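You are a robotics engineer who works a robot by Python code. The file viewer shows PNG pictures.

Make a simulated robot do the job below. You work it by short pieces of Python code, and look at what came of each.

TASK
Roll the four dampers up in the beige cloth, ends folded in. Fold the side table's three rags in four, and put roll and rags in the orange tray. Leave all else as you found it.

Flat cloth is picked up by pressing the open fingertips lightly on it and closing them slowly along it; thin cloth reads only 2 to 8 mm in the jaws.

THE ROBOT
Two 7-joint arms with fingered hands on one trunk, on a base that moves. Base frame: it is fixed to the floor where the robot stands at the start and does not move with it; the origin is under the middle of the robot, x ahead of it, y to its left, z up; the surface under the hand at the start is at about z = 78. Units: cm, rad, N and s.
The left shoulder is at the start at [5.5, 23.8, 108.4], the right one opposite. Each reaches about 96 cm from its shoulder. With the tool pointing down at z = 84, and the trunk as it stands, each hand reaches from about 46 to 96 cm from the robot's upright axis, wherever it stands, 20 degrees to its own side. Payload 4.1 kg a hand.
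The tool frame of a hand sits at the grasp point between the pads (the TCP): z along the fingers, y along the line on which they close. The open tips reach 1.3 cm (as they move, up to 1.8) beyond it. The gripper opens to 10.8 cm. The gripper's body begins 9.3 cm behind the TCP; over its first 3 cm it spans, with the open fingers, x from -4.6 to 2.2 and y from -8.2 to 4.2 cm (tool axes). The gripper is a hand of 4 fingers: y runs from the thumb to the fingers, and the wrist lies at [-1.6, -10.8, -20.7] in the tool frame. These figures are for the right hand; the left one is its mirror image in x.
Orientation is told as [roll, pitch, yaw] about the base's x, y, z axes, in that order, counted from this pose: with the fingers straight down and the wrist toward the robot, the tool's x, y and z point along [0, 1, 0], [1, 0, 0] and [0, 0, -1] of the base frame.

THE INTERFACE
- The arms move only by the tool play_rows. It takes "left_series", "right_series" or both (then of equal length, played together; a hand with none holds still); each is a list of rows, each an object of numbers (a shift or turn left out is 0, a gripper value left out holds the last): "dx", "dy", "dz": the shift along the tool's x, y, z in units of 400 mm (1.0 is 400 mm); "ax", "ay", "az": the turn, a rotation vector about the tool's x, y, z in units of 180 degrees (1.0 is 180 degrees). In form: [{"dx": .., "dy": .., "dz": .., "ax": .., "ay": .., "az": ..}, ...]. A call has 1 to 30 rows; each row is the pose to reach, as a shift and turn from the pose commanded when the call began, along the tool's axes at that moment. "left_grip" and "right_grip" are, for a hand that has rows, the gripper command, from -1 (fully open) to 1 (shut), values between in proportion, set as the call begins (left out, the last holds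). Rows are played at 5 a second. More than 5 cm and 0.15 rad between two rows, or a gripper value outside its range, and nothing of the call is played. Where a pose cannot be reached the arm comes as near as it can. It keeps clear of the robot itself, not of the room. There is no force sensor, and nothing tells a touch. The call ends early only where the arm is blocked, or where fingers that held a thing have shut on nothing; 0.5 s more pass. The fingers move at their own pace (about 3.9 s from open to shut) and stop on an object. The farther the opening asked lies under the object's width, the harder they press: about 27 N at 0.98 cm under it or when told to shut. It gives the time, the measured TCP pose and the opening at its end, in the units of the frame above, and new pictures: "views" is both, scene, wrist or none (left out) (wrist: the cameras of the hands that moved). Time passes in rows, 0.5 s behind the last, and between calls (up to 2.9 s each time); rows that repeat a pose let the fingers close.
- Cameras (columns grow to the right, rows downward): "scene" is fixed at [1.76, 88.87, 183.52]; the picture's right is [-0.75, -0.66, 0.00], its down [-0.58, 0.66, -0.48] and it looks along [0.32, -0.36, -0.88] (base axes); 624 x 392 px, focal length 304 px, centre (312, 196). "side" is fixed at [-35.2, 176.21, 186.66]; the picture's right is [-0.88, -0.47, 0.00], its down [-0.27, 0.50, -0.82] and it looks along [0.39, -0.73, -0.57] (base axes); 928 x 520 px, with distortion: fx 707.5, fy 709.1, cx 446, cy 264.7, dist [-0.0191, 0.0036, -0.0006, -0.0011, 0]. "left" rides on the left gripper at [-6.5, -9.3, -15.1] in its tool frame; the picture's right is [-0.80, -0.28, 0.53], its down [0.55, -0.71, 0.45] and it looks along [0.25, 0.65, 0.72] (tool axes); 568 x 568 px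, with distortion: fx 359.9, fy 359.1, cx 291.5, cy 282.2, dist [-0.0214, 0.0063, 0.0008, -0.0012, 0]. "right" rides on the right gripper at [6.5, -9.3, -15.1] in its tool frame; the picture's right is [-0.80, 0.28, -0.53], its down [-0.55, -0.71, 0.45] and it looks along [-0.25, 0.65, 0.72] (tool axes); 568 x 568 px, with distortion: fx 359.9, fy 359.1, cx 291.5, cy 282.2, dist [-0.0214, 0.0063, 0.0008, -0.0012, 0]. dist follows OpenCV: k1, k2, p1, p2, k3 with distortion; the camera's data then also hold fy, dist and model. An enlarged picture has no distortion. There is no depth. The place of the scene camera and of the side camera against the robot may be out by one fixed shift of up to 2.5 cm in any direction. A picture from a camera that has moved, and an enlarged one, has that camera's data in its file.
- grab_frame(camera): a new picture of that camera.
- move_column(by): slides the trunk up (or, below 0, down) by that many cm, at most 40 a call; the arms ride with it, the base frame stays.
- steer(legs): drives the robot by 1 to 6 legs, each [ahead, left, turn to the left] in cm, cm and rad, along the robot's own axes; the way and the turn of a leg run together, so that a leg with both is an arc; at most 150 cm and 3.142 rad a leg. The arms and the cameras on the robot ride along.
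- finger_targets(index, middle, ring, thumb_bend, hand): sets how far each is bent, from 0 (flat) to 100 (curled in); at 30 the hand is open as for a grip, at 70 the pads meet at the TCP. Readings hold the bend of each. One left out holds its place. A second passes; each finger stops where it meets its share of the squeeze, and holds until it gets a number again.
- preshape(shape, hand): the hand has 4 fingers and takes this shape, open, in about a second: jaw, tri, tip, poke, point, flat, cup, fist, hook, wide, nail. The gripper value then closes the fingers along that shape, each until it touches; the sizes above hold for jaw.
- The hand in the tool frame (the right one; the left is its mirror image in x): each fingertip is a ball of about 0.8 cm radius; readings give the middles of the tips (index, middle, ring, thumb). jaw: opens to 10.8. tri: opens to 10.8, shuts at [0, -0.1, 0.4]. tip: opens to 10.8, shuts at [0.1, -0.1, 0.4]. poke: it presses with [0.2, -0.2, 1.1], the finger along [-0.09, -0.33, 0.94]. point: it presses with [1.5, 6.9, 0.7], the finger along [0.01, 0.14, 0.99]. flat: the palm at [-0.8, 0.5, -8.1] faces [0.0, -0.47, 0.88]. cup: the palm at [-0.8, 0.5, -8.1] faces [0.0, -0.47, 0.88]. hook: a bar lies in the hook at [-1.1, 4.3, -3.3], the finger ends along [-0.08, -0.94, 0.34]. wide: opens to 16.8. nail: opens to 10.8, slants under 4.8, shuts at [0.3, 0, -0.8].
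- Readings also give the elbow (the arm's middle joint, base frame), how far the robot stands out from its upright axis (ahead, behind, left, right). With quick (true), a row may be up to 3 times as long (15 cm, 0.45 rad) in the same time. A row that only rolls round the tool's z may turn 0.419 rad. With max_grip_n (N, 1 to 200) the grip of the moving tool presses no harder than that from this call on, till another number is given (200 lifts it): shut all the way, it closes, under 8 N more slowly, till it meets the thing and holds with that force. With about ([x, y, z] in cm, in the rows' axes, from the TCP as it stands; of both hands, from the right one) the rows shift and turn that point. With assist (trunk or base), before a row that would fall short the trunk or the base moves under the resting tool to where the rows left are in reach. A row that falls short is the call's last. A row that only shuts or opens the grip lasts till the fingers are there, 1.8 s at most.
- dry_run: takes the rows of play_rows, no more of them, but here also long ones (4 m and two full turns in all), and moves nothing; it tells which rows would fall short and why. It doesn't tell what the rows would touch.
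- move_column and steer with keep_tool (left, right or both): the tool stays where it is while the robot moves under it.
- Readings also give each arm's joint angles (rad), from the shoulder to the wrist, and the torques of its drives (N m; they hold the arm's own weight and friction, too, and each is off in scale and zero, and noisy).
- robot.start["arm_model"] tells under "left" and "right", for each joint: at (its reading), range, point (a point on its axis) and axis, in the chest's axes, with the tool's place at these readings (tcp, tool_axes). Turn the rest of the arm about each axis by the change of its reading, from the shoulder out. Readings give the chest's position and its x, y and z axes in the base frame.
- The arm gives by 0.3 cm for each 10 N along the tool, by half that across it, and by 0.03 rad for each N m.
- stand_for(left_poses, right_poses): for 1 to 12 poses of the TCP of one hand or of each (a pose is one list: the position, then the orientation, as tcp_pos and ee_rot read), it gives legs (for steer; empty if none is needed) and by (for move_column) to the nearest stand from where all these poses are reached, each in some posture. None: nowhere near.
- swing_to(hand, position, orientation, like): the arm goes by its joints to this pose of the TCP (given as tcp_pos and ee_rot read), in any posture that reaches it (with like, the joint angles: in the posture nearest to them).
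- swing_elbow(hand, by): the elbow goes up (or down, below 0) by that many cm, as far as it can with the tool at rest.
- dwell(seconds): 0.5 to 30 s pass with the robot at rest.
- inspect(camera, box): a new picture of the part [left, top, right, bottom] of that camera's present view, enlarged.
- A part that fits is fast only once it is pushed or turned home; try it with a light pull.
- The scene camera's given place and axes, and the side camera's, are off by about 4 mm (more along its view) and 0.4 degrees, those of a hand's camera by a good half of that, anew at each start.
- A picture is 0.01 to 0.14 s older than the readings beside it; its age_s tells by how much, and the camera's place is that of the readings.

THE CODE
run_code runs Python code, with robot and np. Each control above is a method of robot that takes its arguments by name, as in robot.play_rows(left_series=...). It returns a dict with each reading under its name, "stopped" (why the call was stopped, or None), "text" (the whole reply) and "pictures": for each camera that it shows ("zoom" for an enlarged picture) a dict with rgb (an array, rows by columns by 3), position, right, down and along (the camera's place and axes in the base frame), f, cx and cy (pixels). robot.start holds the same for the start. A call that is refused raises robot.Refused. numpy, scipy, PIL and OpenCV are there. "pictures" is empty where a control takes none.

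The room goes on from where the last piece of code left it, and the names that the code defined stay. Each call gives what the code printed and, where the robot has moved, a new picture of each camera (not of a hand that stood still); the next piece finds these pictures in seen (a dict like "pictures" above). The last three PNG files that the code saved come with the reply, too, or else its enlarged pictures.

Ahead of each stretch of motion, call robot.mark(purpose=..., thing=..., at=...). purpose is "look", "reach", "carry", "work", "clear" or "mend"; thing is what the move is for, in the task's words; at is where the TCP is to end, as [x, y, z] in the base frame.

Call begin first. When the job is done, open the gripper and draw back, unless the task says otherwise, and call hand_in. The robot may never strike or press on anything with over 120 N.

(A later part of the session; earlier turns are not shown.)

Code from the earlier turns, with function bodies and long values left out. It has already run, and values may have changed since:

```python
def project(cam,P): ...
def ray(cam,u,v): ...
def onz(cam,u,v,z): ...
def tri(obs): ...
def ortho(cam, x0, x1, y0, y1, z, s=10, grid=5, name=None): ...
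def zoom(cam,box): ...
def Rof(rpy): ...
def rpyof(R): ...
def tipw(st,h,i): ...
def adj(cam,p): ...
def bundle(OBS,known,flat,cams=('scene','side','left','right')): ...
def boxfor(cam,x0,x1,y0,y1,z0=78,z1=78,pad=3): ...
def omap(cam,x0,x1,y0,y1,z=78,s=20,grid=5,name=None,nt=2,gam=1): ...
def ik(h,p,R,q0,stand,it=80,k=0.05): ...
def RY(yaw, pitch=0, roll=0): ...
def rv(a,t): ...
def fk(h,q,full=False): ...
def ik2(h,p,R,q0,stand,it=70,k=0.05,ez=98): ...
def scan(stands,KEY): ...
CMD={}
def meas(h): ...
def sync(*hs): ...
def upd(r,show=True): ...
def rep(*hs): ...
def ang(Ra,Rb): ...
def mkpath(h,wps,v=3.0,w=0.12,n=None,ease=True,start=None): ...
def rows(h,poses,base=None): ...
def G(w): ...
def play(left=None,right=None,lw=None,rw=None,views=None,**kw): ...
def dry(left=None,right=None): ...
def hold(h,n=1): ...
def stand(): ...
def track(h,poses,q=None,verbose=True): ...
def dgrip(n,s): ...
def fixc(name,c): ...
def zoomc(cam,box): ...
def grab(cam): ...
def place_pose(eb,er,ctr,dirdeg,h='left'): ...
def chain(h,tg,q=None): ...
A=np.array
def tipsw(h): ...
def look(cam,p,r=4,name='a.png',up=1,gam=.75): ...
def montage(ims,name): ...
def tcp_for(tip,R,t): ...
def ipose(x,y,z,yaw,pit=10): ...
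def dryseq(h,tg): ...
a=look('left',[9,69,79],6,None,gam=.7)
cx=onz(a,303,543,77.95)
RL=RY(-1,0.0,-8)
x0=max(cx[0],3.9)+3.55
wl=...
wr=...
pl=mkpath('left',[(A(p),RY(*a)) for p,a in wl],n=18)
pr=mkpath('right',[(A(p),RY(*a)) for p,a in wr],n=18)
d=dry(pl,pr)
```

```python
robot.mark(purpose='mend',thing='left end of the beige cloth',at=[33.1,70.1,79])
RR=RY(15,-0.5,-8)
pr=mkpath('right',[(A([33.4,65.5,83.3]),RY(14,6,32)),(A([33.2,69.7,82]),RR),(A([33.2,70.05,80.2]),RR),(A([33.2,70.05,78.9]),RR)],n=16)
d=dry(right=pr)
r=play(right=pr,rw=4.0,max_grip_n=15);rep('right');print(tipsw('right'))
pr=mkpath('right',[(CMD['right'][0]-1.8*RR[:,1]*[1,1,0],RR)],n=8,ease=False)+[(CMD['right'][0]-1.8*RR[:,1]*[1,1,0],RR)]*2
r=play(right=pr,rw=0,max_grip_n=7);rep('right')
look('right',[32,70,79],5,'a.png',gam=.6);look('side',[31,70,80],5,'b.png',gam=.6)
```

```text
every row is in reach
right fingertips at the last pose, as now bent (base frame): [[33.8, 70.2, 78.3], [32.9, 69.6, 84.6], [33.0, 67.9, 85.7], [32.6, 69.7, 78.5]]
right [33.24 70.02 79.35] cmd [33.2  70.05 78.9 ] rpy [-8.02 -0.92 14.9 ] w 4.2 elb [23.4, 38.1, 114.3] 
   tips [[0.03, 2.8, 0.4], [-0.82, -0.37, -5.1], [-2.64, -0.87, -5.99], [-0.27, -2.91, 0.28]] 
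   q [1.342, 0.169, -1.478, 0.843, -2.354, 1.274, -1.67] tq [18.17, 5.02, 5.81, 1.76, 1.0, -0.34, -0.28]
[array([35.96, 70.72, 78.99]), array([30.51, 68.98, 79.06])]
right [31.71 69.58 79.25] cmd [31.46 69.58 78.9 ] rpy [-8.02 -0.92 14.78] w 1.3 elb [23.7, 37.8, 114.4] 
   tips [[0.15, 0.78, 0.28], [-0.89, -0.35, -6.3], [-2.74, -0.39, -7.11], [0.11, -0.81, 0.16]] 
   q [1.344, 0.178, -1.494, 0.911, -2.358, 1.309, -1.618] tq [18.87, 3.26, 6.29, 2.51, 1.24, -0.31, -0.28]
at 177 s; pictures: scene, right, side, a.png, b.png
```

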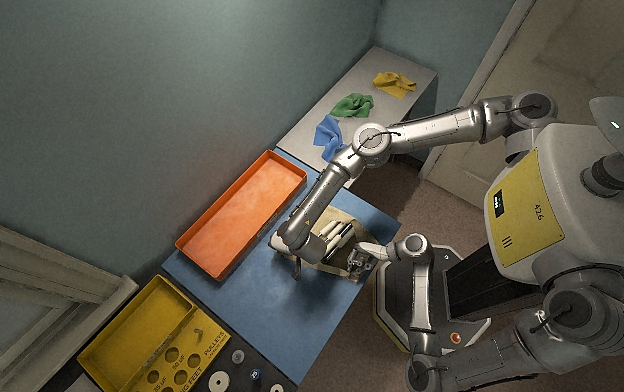

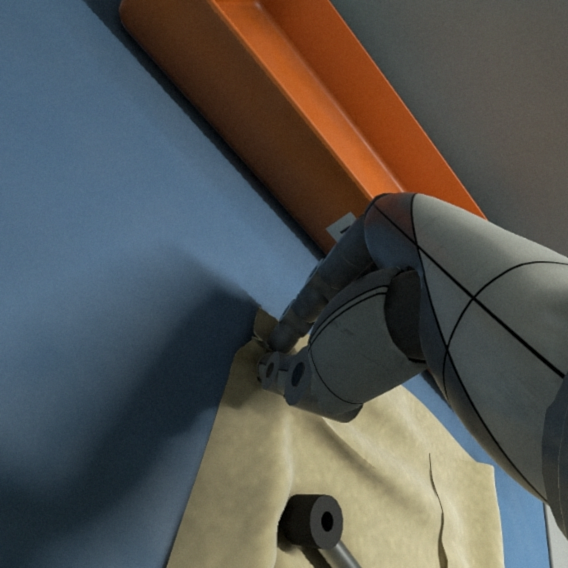

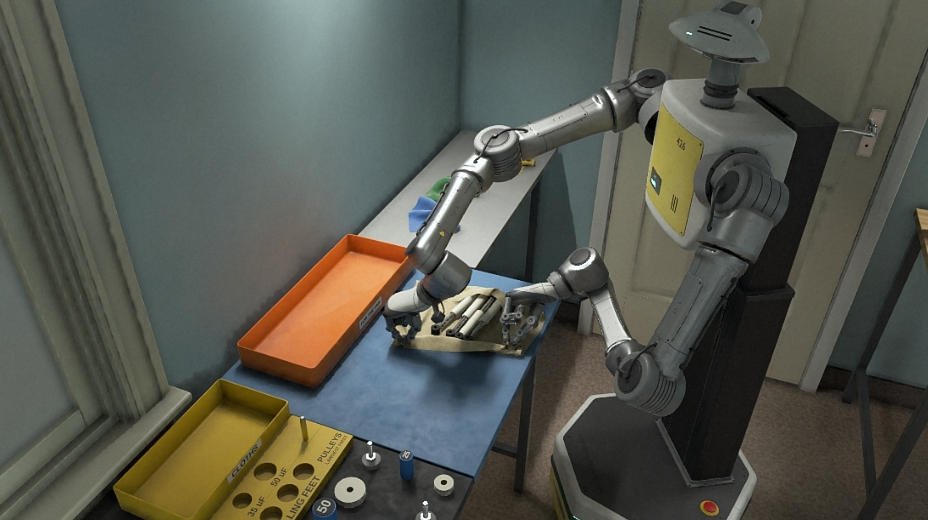

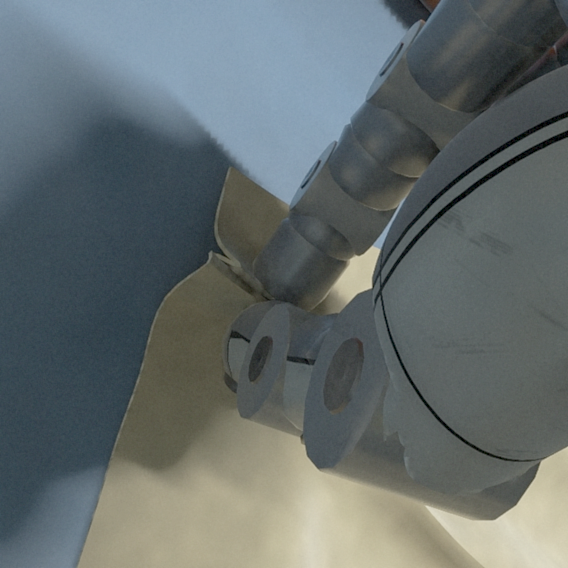

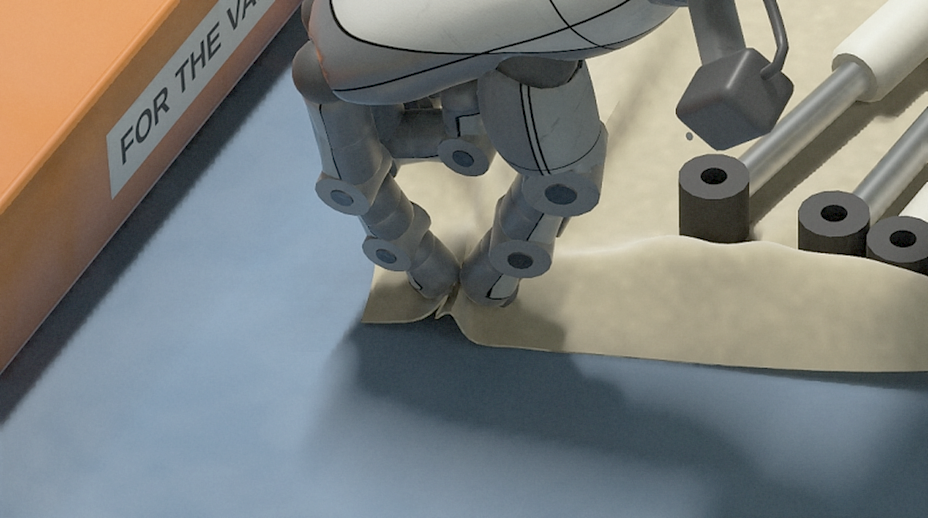

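```python
robot.mark(purpose='work',thing='left end of the beige cloth',at=[33,66,83.3])
r=play(right=hold('right',2),rw=0,max_grip_n=22)
pl=mkpath('left',[(A([9.4,62,82.8]),RY(-2,0,44)),(A([9.4,63.3,83.4]),RY(-2,0,40))],n=9)
pr=mkpath('right',[(A([31.8,69.2,81]),RY(15,0,0)),(A([32.6,67.3,82.9]),RY(14,3,20)),(A([33.0,65.8,83.4]),RY(14,5,32))],n=9)
r=play(pl,pr,lw=0,rw=0,max_grip_n=22);rep()
look('side',[21,64,81],10,'a.png',gam=.7);look('scene',[22,60,80],14,'b.png',2,gam=.7)
```

```text
left [ 9.38 63.31 83.44] cmd [ 9.4 63.3 83.4] rpy [40.28  0.11 -2.12] w 0.15 elb [-25.9, 73.99, 93.2] 
   tips [[-0.19, 0.72, 0.33], [0.91, -0.18, -6.36], [2.65, -0.53, -7.12], [-0.09, -0.77, 0.31]] 
   q [0.485, 0.546, -1.306, 2.19, -0.326, -1.689, 0.527] tq [12.96, 2.34, 3.99, 7.42, -2.13, 0.02, 0.05]
right [33.1  65.69 83.33] cmd [33.  65.8 83.4] rpy [31.97  4.7  13.98] w 0.1 elb [32.4, 20.4, 112.7] 
   tips [[0.24, 0.55, 0.42], [-0.87, -0.2, -6.46], [-2.74, -0.39, -7.11], [0.15, -0.77, 0.35]] 
   q [1.136, 0.649, -1.318, 1.497, -2.52, 0.895, -1.176] tq [24.16, 7.71, 11.91, 3.49, 0.28, -0.42, -0.3]
at 181 s; pictures: scene, right, left, side, a.png, b.png
```

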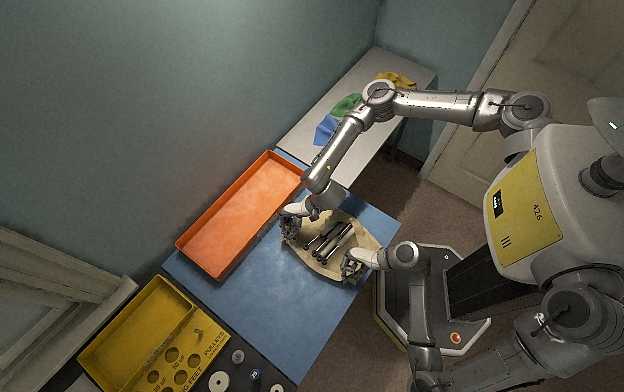

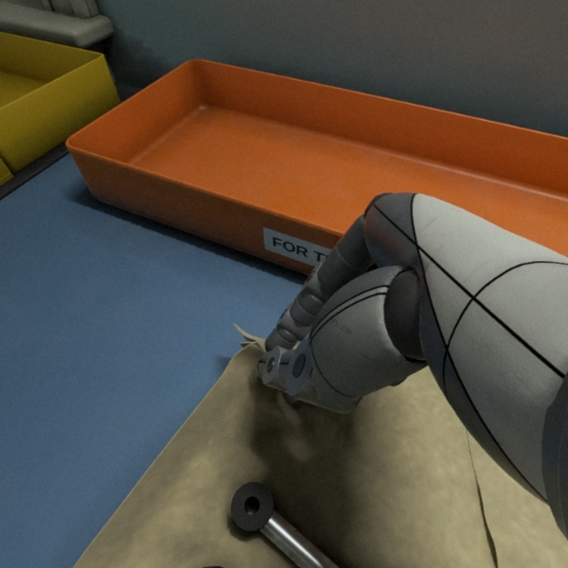

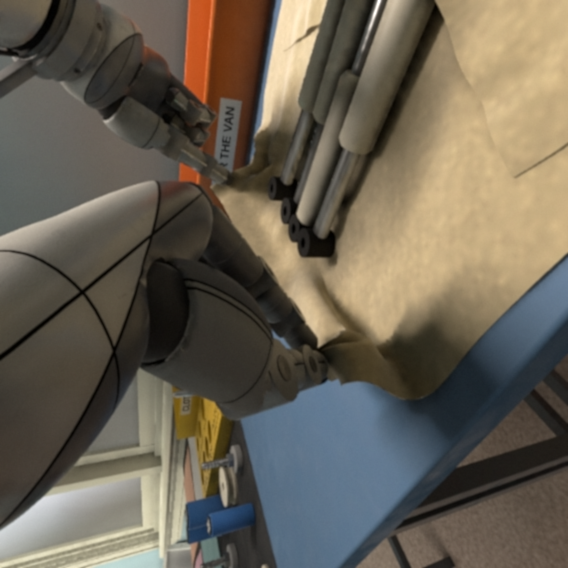

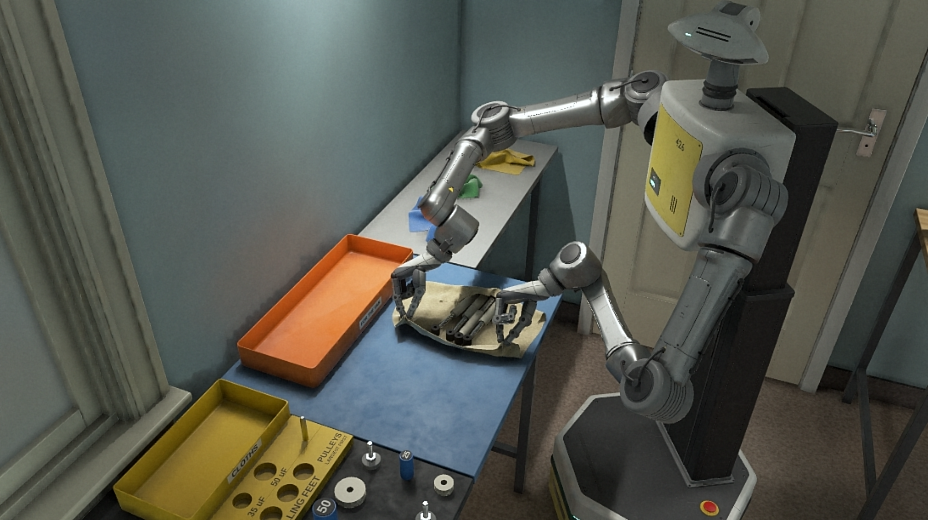

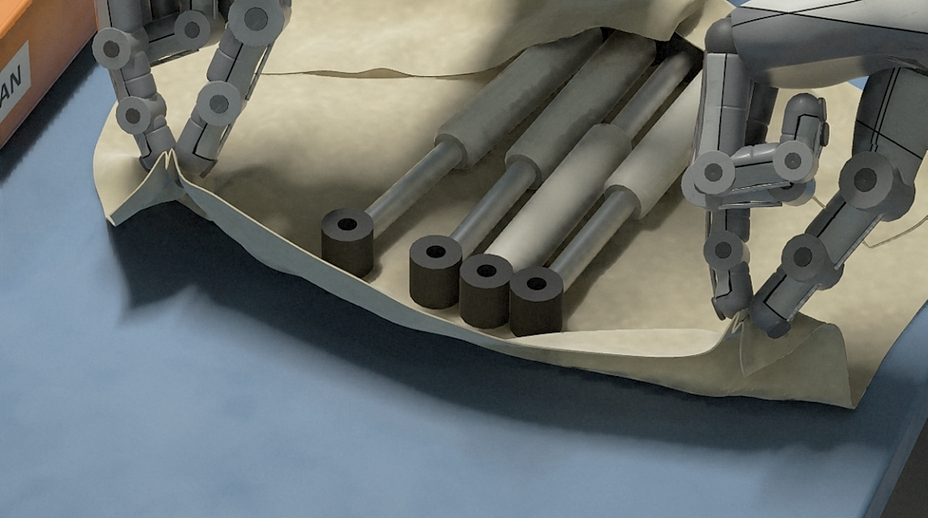

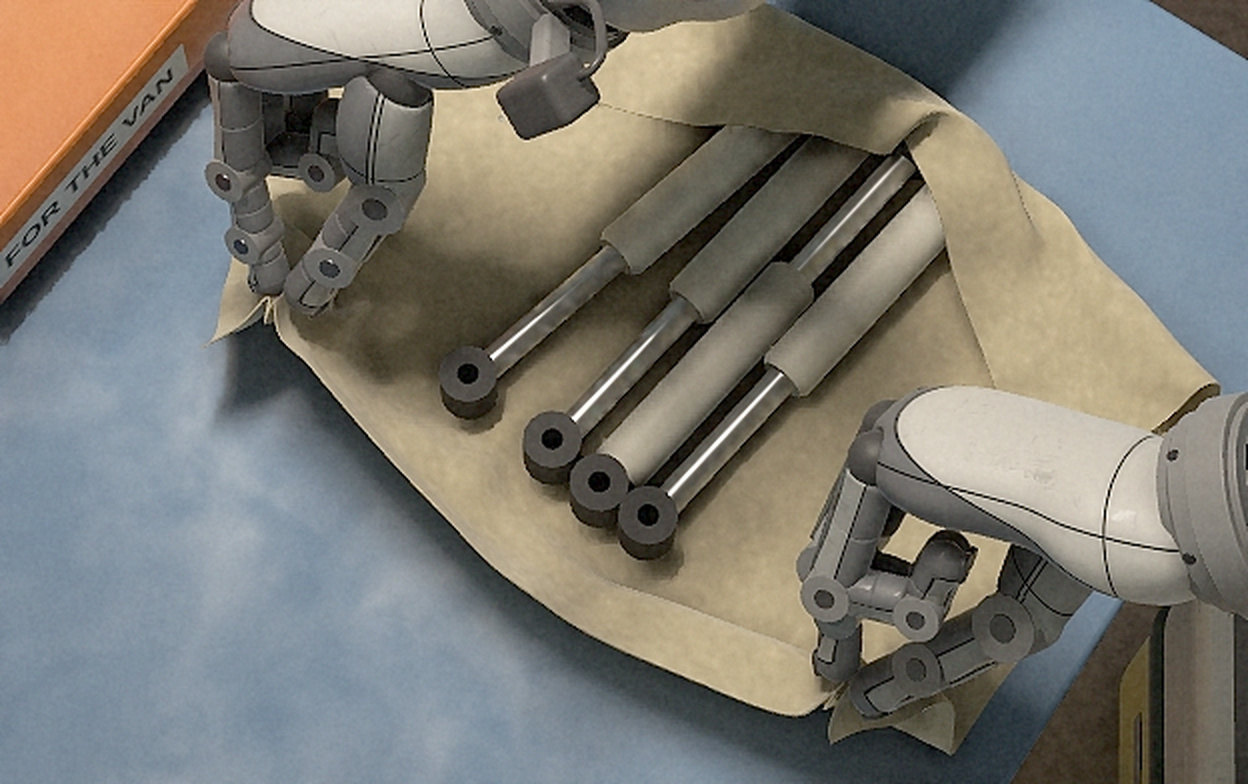

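```python
wl=[((9.0,63.2,83.8),(-2,0,43)),((8.9,61.2,83.2),(-3,0,48)),((9.0,59.7,82.2),(-3,0,52)),((9.2,59.6,81.3),(-3,0,53))]
wr=[((33.7,65.3,83.8),(14,6,40)),((33.9,63.3,83.3),(14,9,52)),((33.9,61.9,82.4),(15,11,60)),((33.7,61.8,81.7),(15,11,62))]
pl=mkpath('left',[(A(p),RY(*a)) for p,a in wl],n=11);pr=mkpath('right',[(A(p),RY(*a)) for p,a in wr],n=11)
d=dry(pl,pr)
if 'short' not in d['text']:
    r=play(pl,pr);rep()
    look('side',[21,62,81],10,'a.png',gam=.7);look('scene',[22,58,80],15,'b.png',2,gam=.7)
```

```text
every row is in reach
left fingertips at the last pose, as now bent (base frame): [[9.9, 59.7, 80.9], [8.8, 55.1, 85.8], [8.5, 55.6, 87.7], [8.4, 59.8, 81.0]]
right fingertips at the last pose, as now bent (base frame): [[34.2, 62.2, 81.5], [35.5, 55.9, 83.7], [35.5, 54.3, 82.6], [32.9, 61.7, 81.7]]
left [ 9.2  59.55 81.28] cmd [ 9.2 59.6 81.3] rpy [52.83  0.23 -3.09] w 0.12 elb [-23.4, 70.5, 91.4] 
   tips [[-0.19, 0.72, 0.33], [0.91, -0.18, -6.36], [2.65, -0.53, -7.12], [-0.09, -0.77, 0.31]] 
   q [0.494, 0.428, -1.489, 2.028, -0.557, -1.785, 0.517] tq [11.08, 0.44, 3.47, 8.56, -2.08, -0.06, 0.07]
right [33.83 61.61 81.54] cmd [33.7 61.8 81.7] rpy [62.28 11.12 14.9 ] w 0.0 elb [28.8, 9.1, 103.1] 
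   tips [[0.23, 0.54, 0.46], [-0.88, -0.12, -6.33], [-2.74, -0.39, -7.11], [0.03, -0.79, 0.26]] 
   q [0.728, 0.747, -1.023, 1.536, -2.735, 0.403, -1.002] tq [20.64, 9.03, 11.37, 6.02, 0.54, -0.84, -0.28]
at 187 s; pictures: scene, right, left, side, a.png, b.png
```

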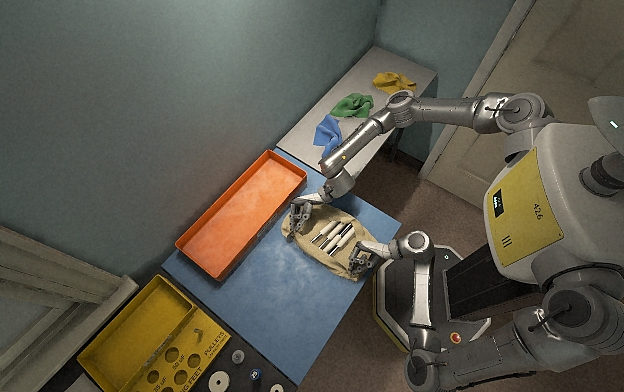

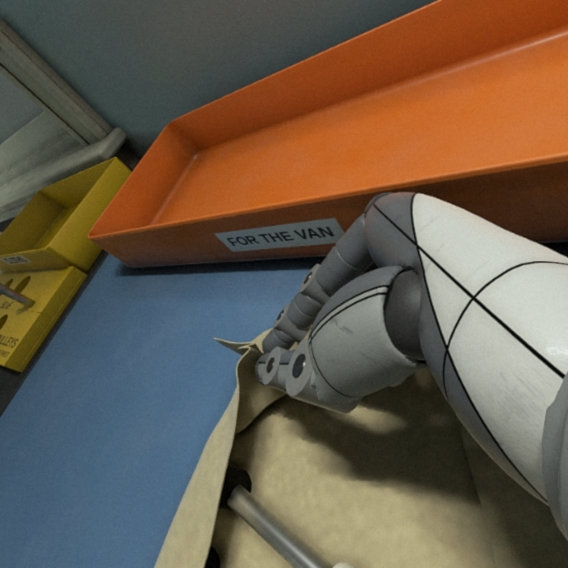

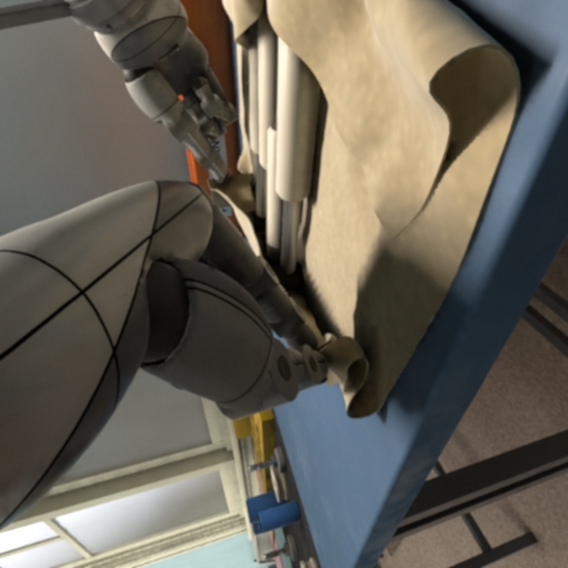

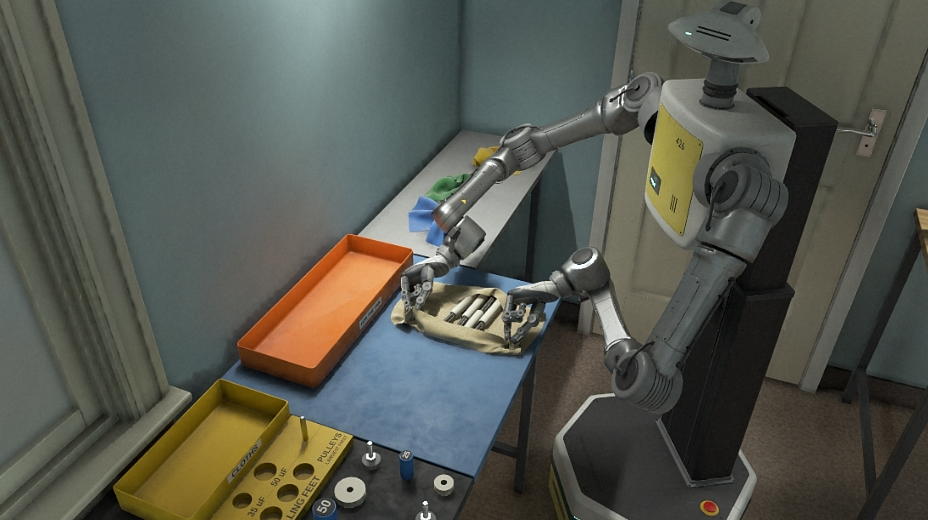

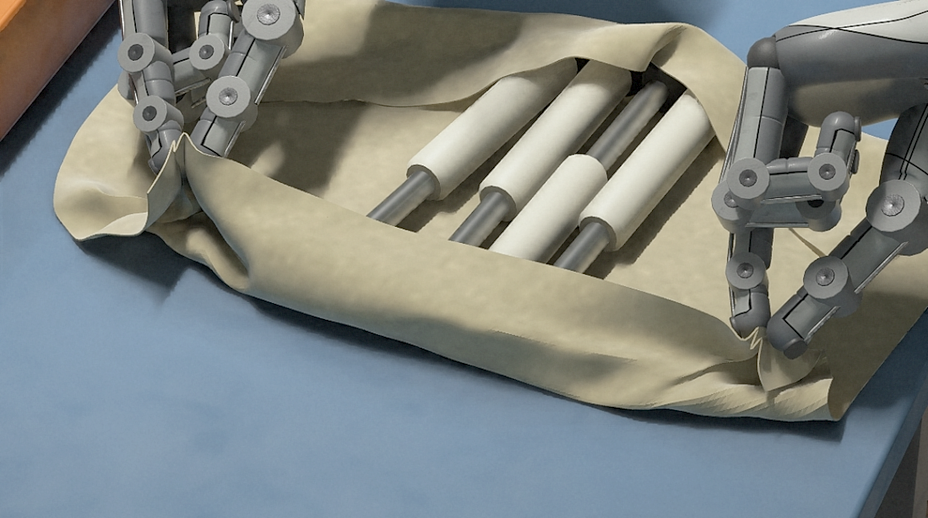

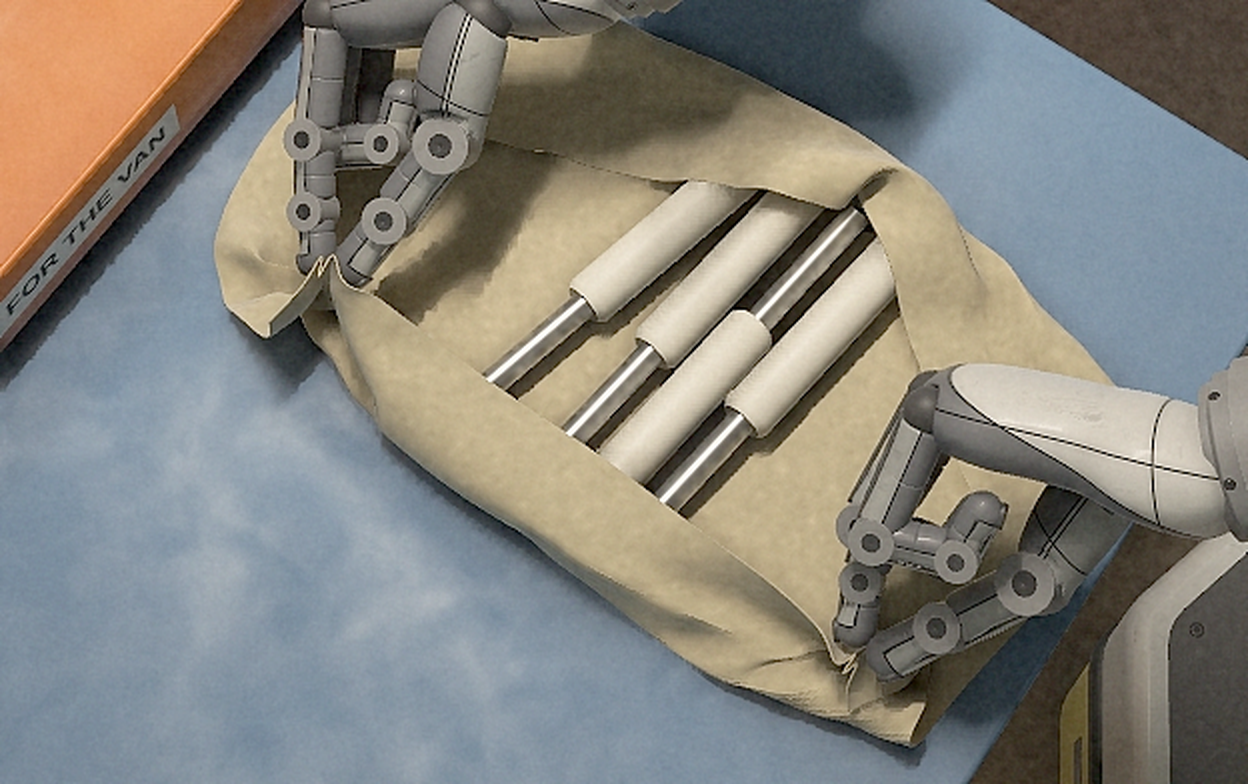

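```python
robot.mark(purpose='clear',thing='left end of the beige cloth',at=[9,54,86])
pl_,Rl=CMD['left'];pr_,Rr=CMD['right']
pl=[(pl_,Rl)]*4+mkpath('left',[(pl_+[0,-2,1.8],Rl),(A([8.5,55,86]),RY(0,0,22))],n=9)
pr=[(pr_+[0,-.3*i,0.1*i],Rr) for i in(1,2,3,3)]
pr+=mkpath('right',[(pr_+[0,-3,2.0],Rr),(A([35,56,87.5]),RY(12,4,25))],n=9,start=pr[-1])
r=play(pl,pr,lw=2.8,rw=2.8);rep()
look('side',[21,58,80],13,'a.png',gam=.7);omap('scene',0,45,35,80,77.9,22,5,'b.png',gam=.8)
```

```text
left [ 8.52 55.01 85.98] cmd [ 8.5 55.  86. ] rpy [22.12  0.23 -0.23] w 2.92 elb [-25.5, 66.2, 88.59] 
   tips [[0.02, 2.29, 0.39], [0.91, -0.43, -5.11], [2.67, -0.71, -5.87], [0.12, -2.28, 0.24]] 
   q [0.354, 0.342, -1.138, 2.318, -0.211, -1.794, 0.471] tq [10.59, -0.99, 2.58, 7.6, -1.86, 0.53, 0.05]
right [35.1  55.81 87.36] cmd [35.  56.  87.5] rpy [25.21  3.72 11.69] w 2.9 elb [33.2, 11.3, 112.5] 
   tips [[0.05, 2.22, 0.45], [-0.87, -0.4, -5.04], [-2.72, -0.78, -5.97], [-0.1, -2.3, 0.31]] 
   q [1.0, 0.852, -1.103, 1.763, -2.489, 1.127, -1.351] tq [21.87, 8.52, 11.7, 4.09, 0.18, -0.41, -0.27]
at 190 s; pictures: scene, right, left, side, a.png, b.png
```

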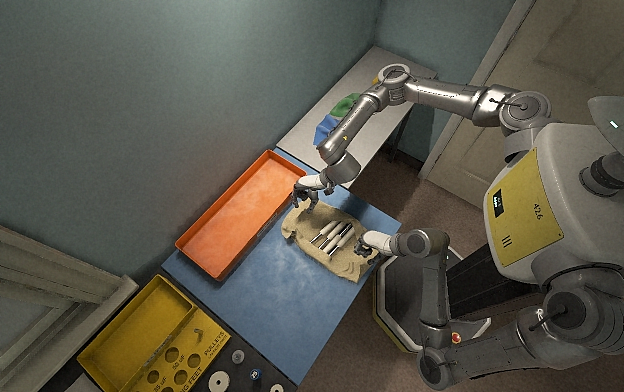

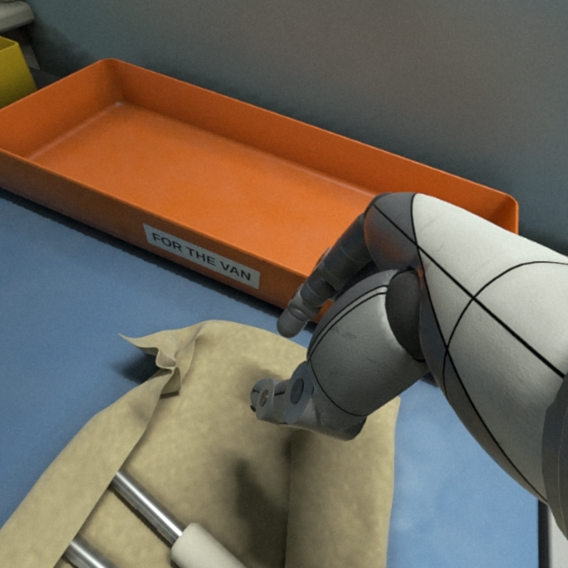

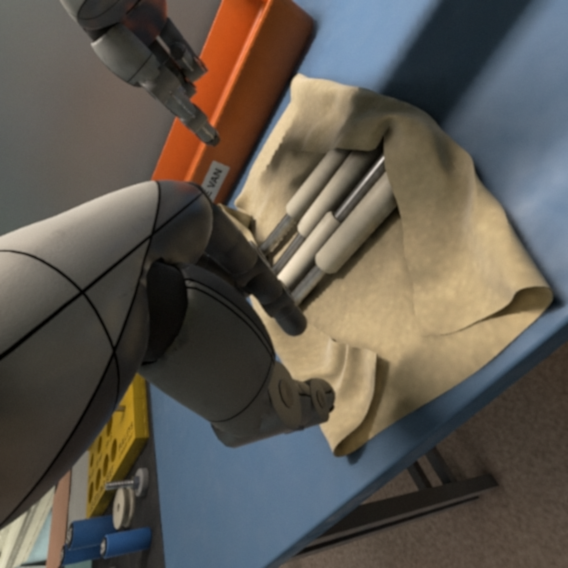

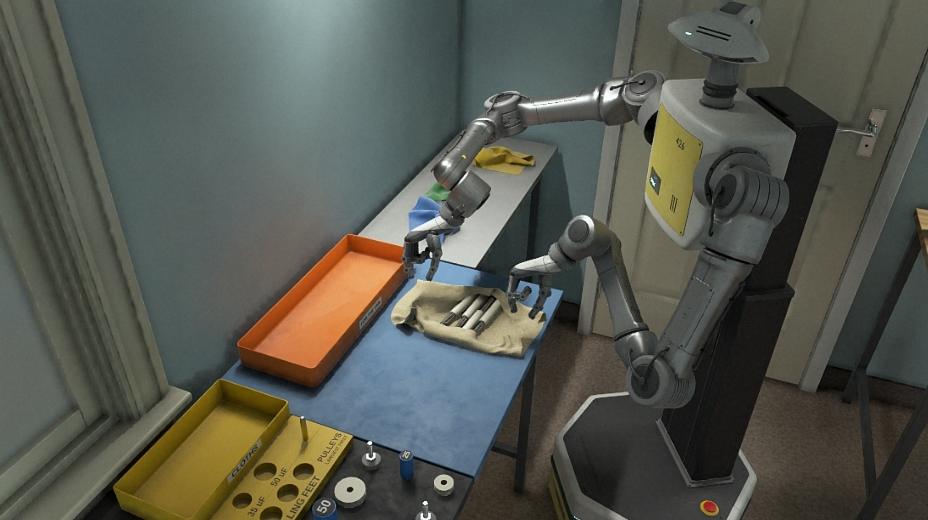

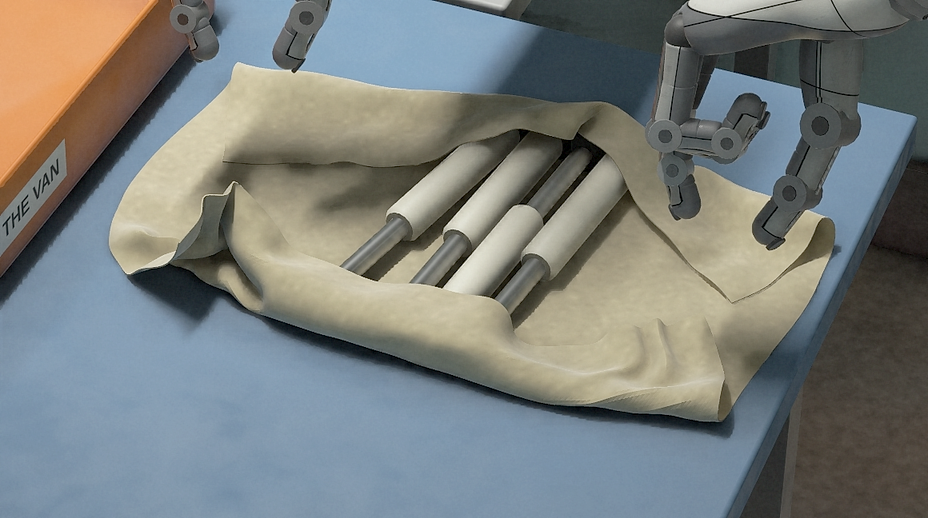

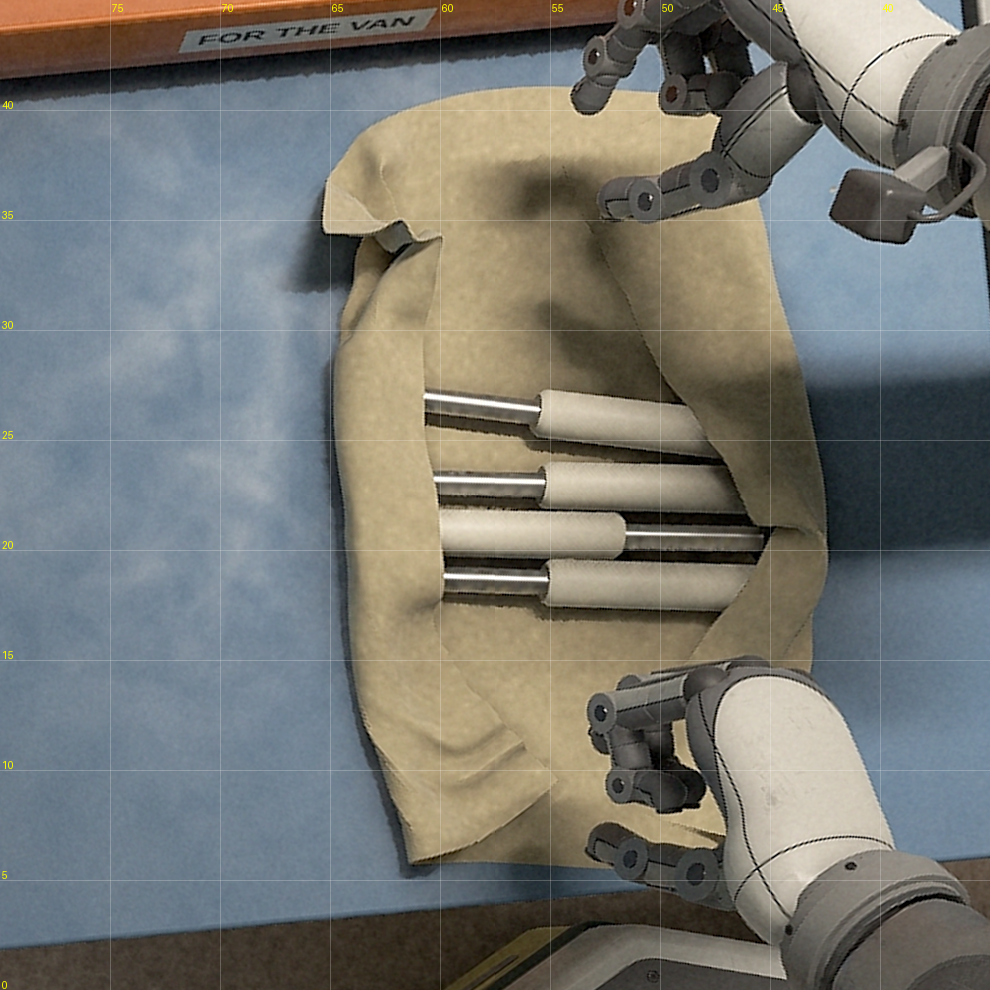

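```python
zA=look('side',[35,63,80],4.5,'a.png',gam=.7);zB=look('right',[35,63,80],5,'b.png',gam=.7);zC=look('scene',[35,63,80],5,'c.png',2,gam=.7)
```

```text
at 190 s; pictures: a.png, b.png, c.png
```

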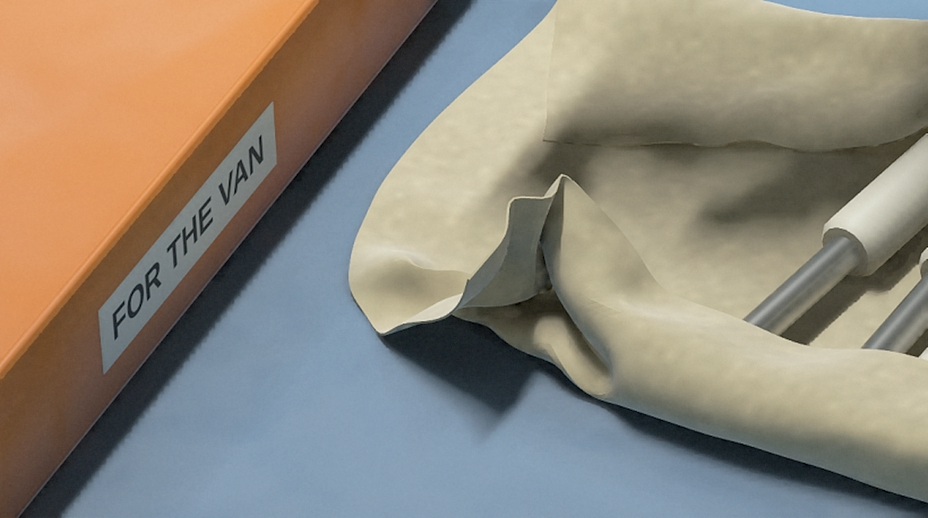

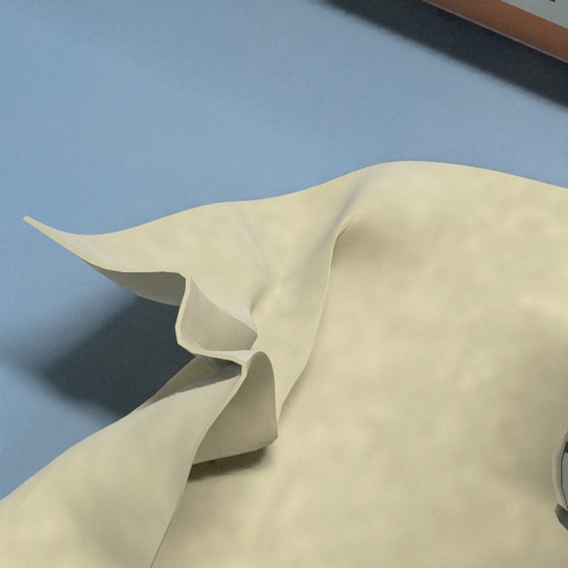

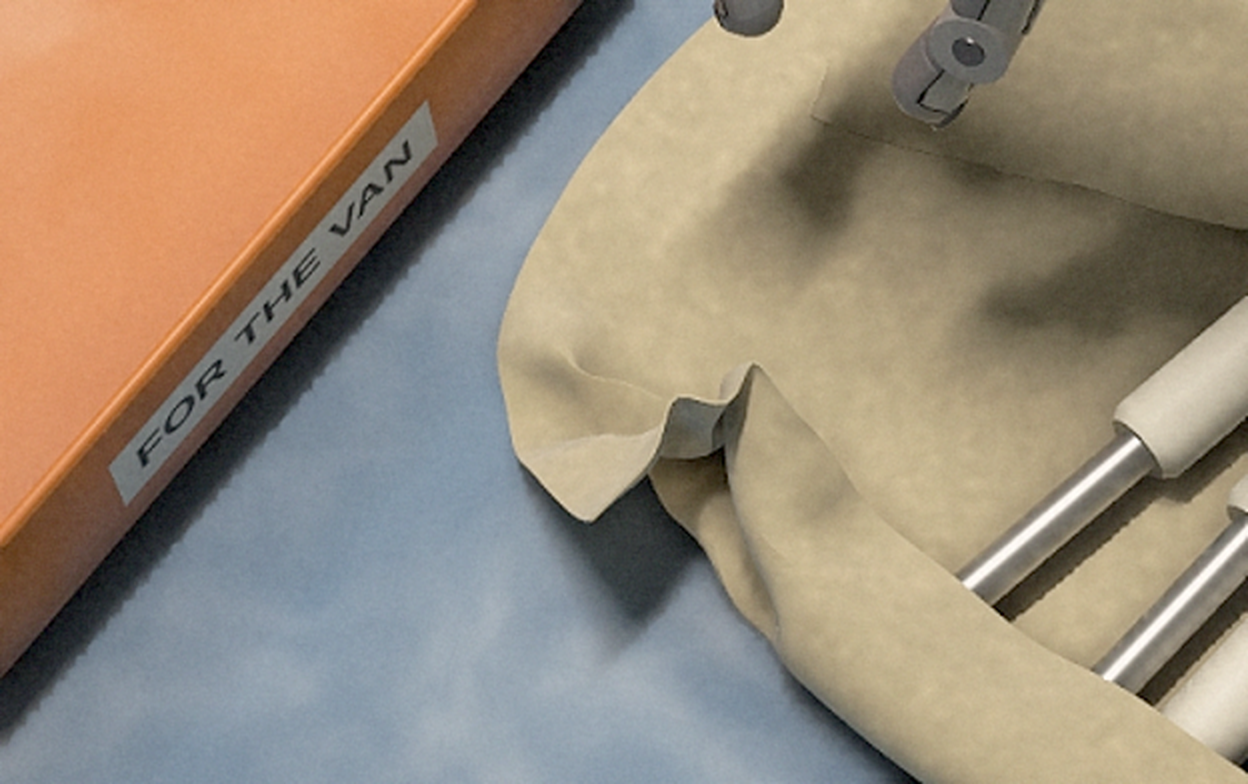

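```python
print(*tri([(zA,457,305),(zB,25,217),(zC,294,260.5)]));print(*tri([(zA,564,175),(zB,262,352),(zC,376.5,181.5)]));print(*tri([(zA,383,335),(zC,260,231)]))
robot.mark(purpose='work',thing='left end of the beige cloth',at=[35.3,58,79.9])
Rs=RY(12,2,8)
pr=mkpath('right',[(A([34,66,86.5]),RY(12,2,12)),(A([33.6,69.3,83]),Rs),(A([33.7,69.0,80.6]),Rs)],n=11)
pr+=mkpath('right',[(A([34.1,65,80.6]),Rs),(A([34.8,61.5,80.5]),Rs),(A([35.4,58.3,80.0]),Rs)],n=11,start=pr[-1])
d=dry(right=pr)
r=play(right=pr,rw=1.0,max_grip_n=15);rep('right')
look('side',[32,60,80],7,'a.png',gam=.7);look('right',[34,61,80],7,'b.png',gam=.7)
```

```text
[33.14 66.42 81.83] [0.22 0.18 0.32]
[32.7  61.33 83.1 ] [0.15 0.24 0.1 ]
[36.48 65.34 78.34] [0.07 0.07]
every row is in reach
right fingertips at the last pose, as now bent (base frame): [[37.6, 58.6, 79.4], [35.6, 56.5, 84.8], [35.6, 54.5, 85.5], [33.2, 57.6, 79.6]]
right [35.47 58.13 79.86] cmd [35.4 58.3 80. ] rpy [ 8.02  2.01 11.97] w 1.15 elb [31.9, 20.2, 111.3] 
   tips [[0.11, 1.28, 0.43], [-0.87, -0.4, -5.04], [-2.72, -0.78, -5.97], [-0.02, -1.41, 0.3]] 
   q [1.093, 0.632, -1.269, 1.491, -2.52, 1.258, -1.463] tq [23.8, 7.61, 11.05, 3.62, 0.29, -0.28, -0.32]
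at 195 s; pictures: scene, right, side, a.png, b.png
```

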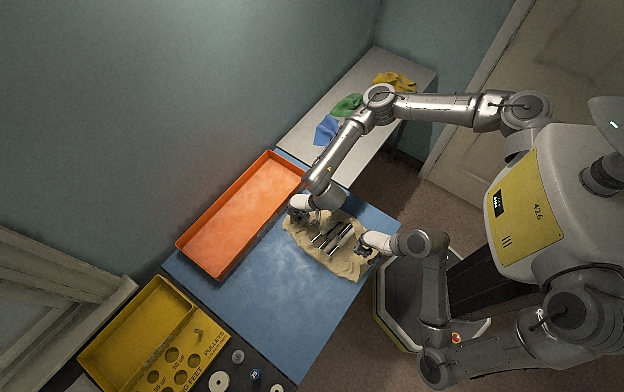

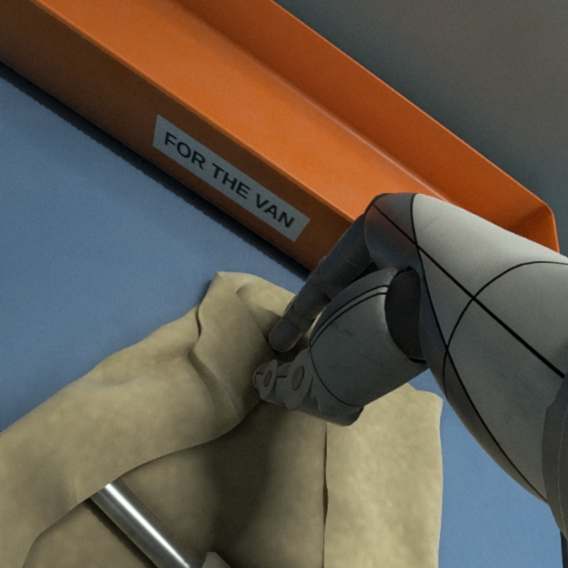

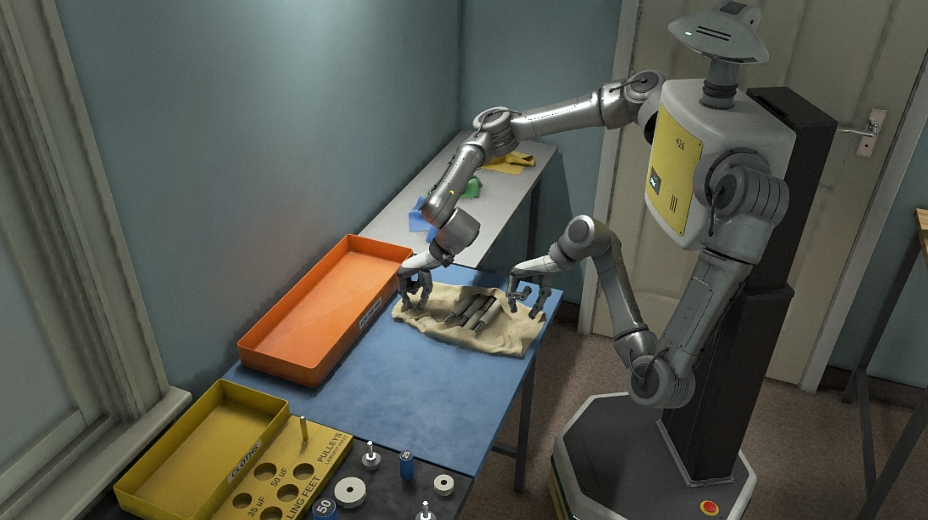

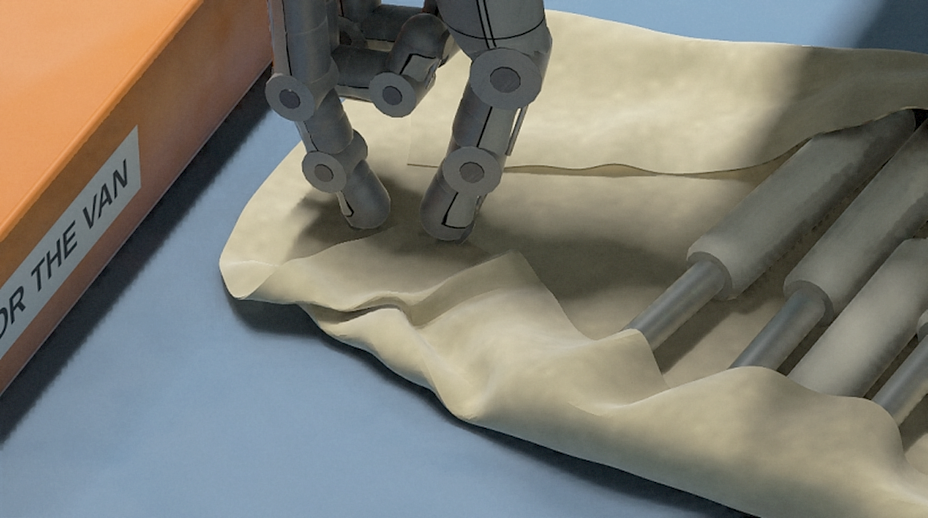

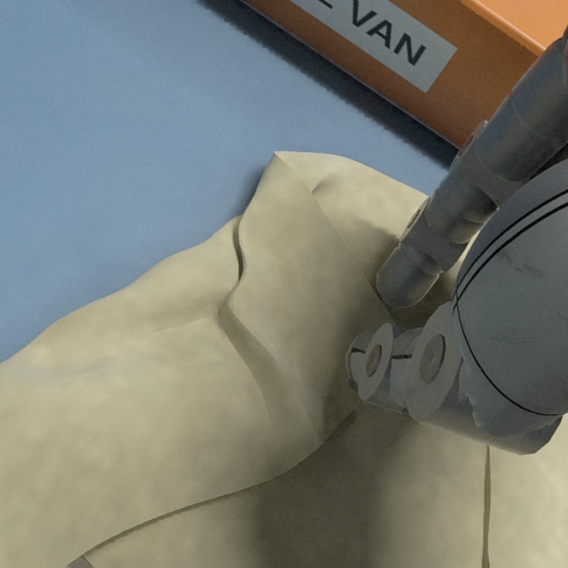

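```python
robot.mark(purpose='reach',thing='near edge of the beige cloth',at=[8.3,53.1,79])
p_,R_=CMD['right']
pr=mkpath('right',[(p_+[0,-.5,2.5],R_),(A([36,49,88]),RY(10,0,4)),(A([37,36,89]),RY(8,0,0))],n=13)
RL=RY(0,0,0)
pl=mkpath('left',[(A([8.3,53.3,82]),RY(0,0,4)),(A([8.3,53.1,80.2]),RL),(A([8.3,53.1,78.92]),RL)],n=13)
r=play(pl,pr,lw=3.1,rw=3.2,max_grip_n=15);rep('left');print(tipsw('left'))
look('left',[8,53,79],6,'a.png',gam=.7)
pl=mkpath('left',[(CMD['left'][0]+[1.3,0,0],RL)],n=7,ease=False);pl+=[pl[-1]]*2
r=play(pl,lw=0,max_grip_n=7);rep('left')
look('left',[9,53,79],6,'b.png',gam=.7);look('side',[12,53,80],8,'c.png',gam=.7)
```

```text
left [ 8.36 53.03 79.35] cmd [ 8.3  53.1  78.92] rpy [ 0.    0.   -0.23] w 3.3 elb [-32.3, 65.2, 87.5] 
   tips [[0.02, 2.29, 0.39], [0.91, -0.43, -5.11], [2.67, -0.71, -5.87], [0.04, -2.43, 0.31]] 
   q [0.182, 0.403, -0.962, 2.257, 0.07, -1.428, 0.529] tq [5.3, 1.86, 1.76, 4.21, -0.03, -0.38, -0.05]
[array([10.65, 53.04, 78.96]), array([ 5.93, 53.08, 79.04])]
left [ 9.58 53.04 79.43] cmd [ 9.6  53.1  78.92] rpy [-0.11  0.17 -0.17] w 0.0 elb [-30.9, 65.2, 87.5] 
   tips [[-0.17, 0.46, 0.53], [0.88, -0.38, -5.8], [2.67, -0.66, -6.59], [-0.1, -0.97, 0.43]] 
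   q [0.209, 0.384, -0.955, 2.229, 0.087, -1.435, 0.529] tq [5.72, 1.71, 1.11, 3.17, -0.33, -0.28, -0.1]
at 200 s; pictures: scene, right, left, side, a.png, b.png, c.png
```

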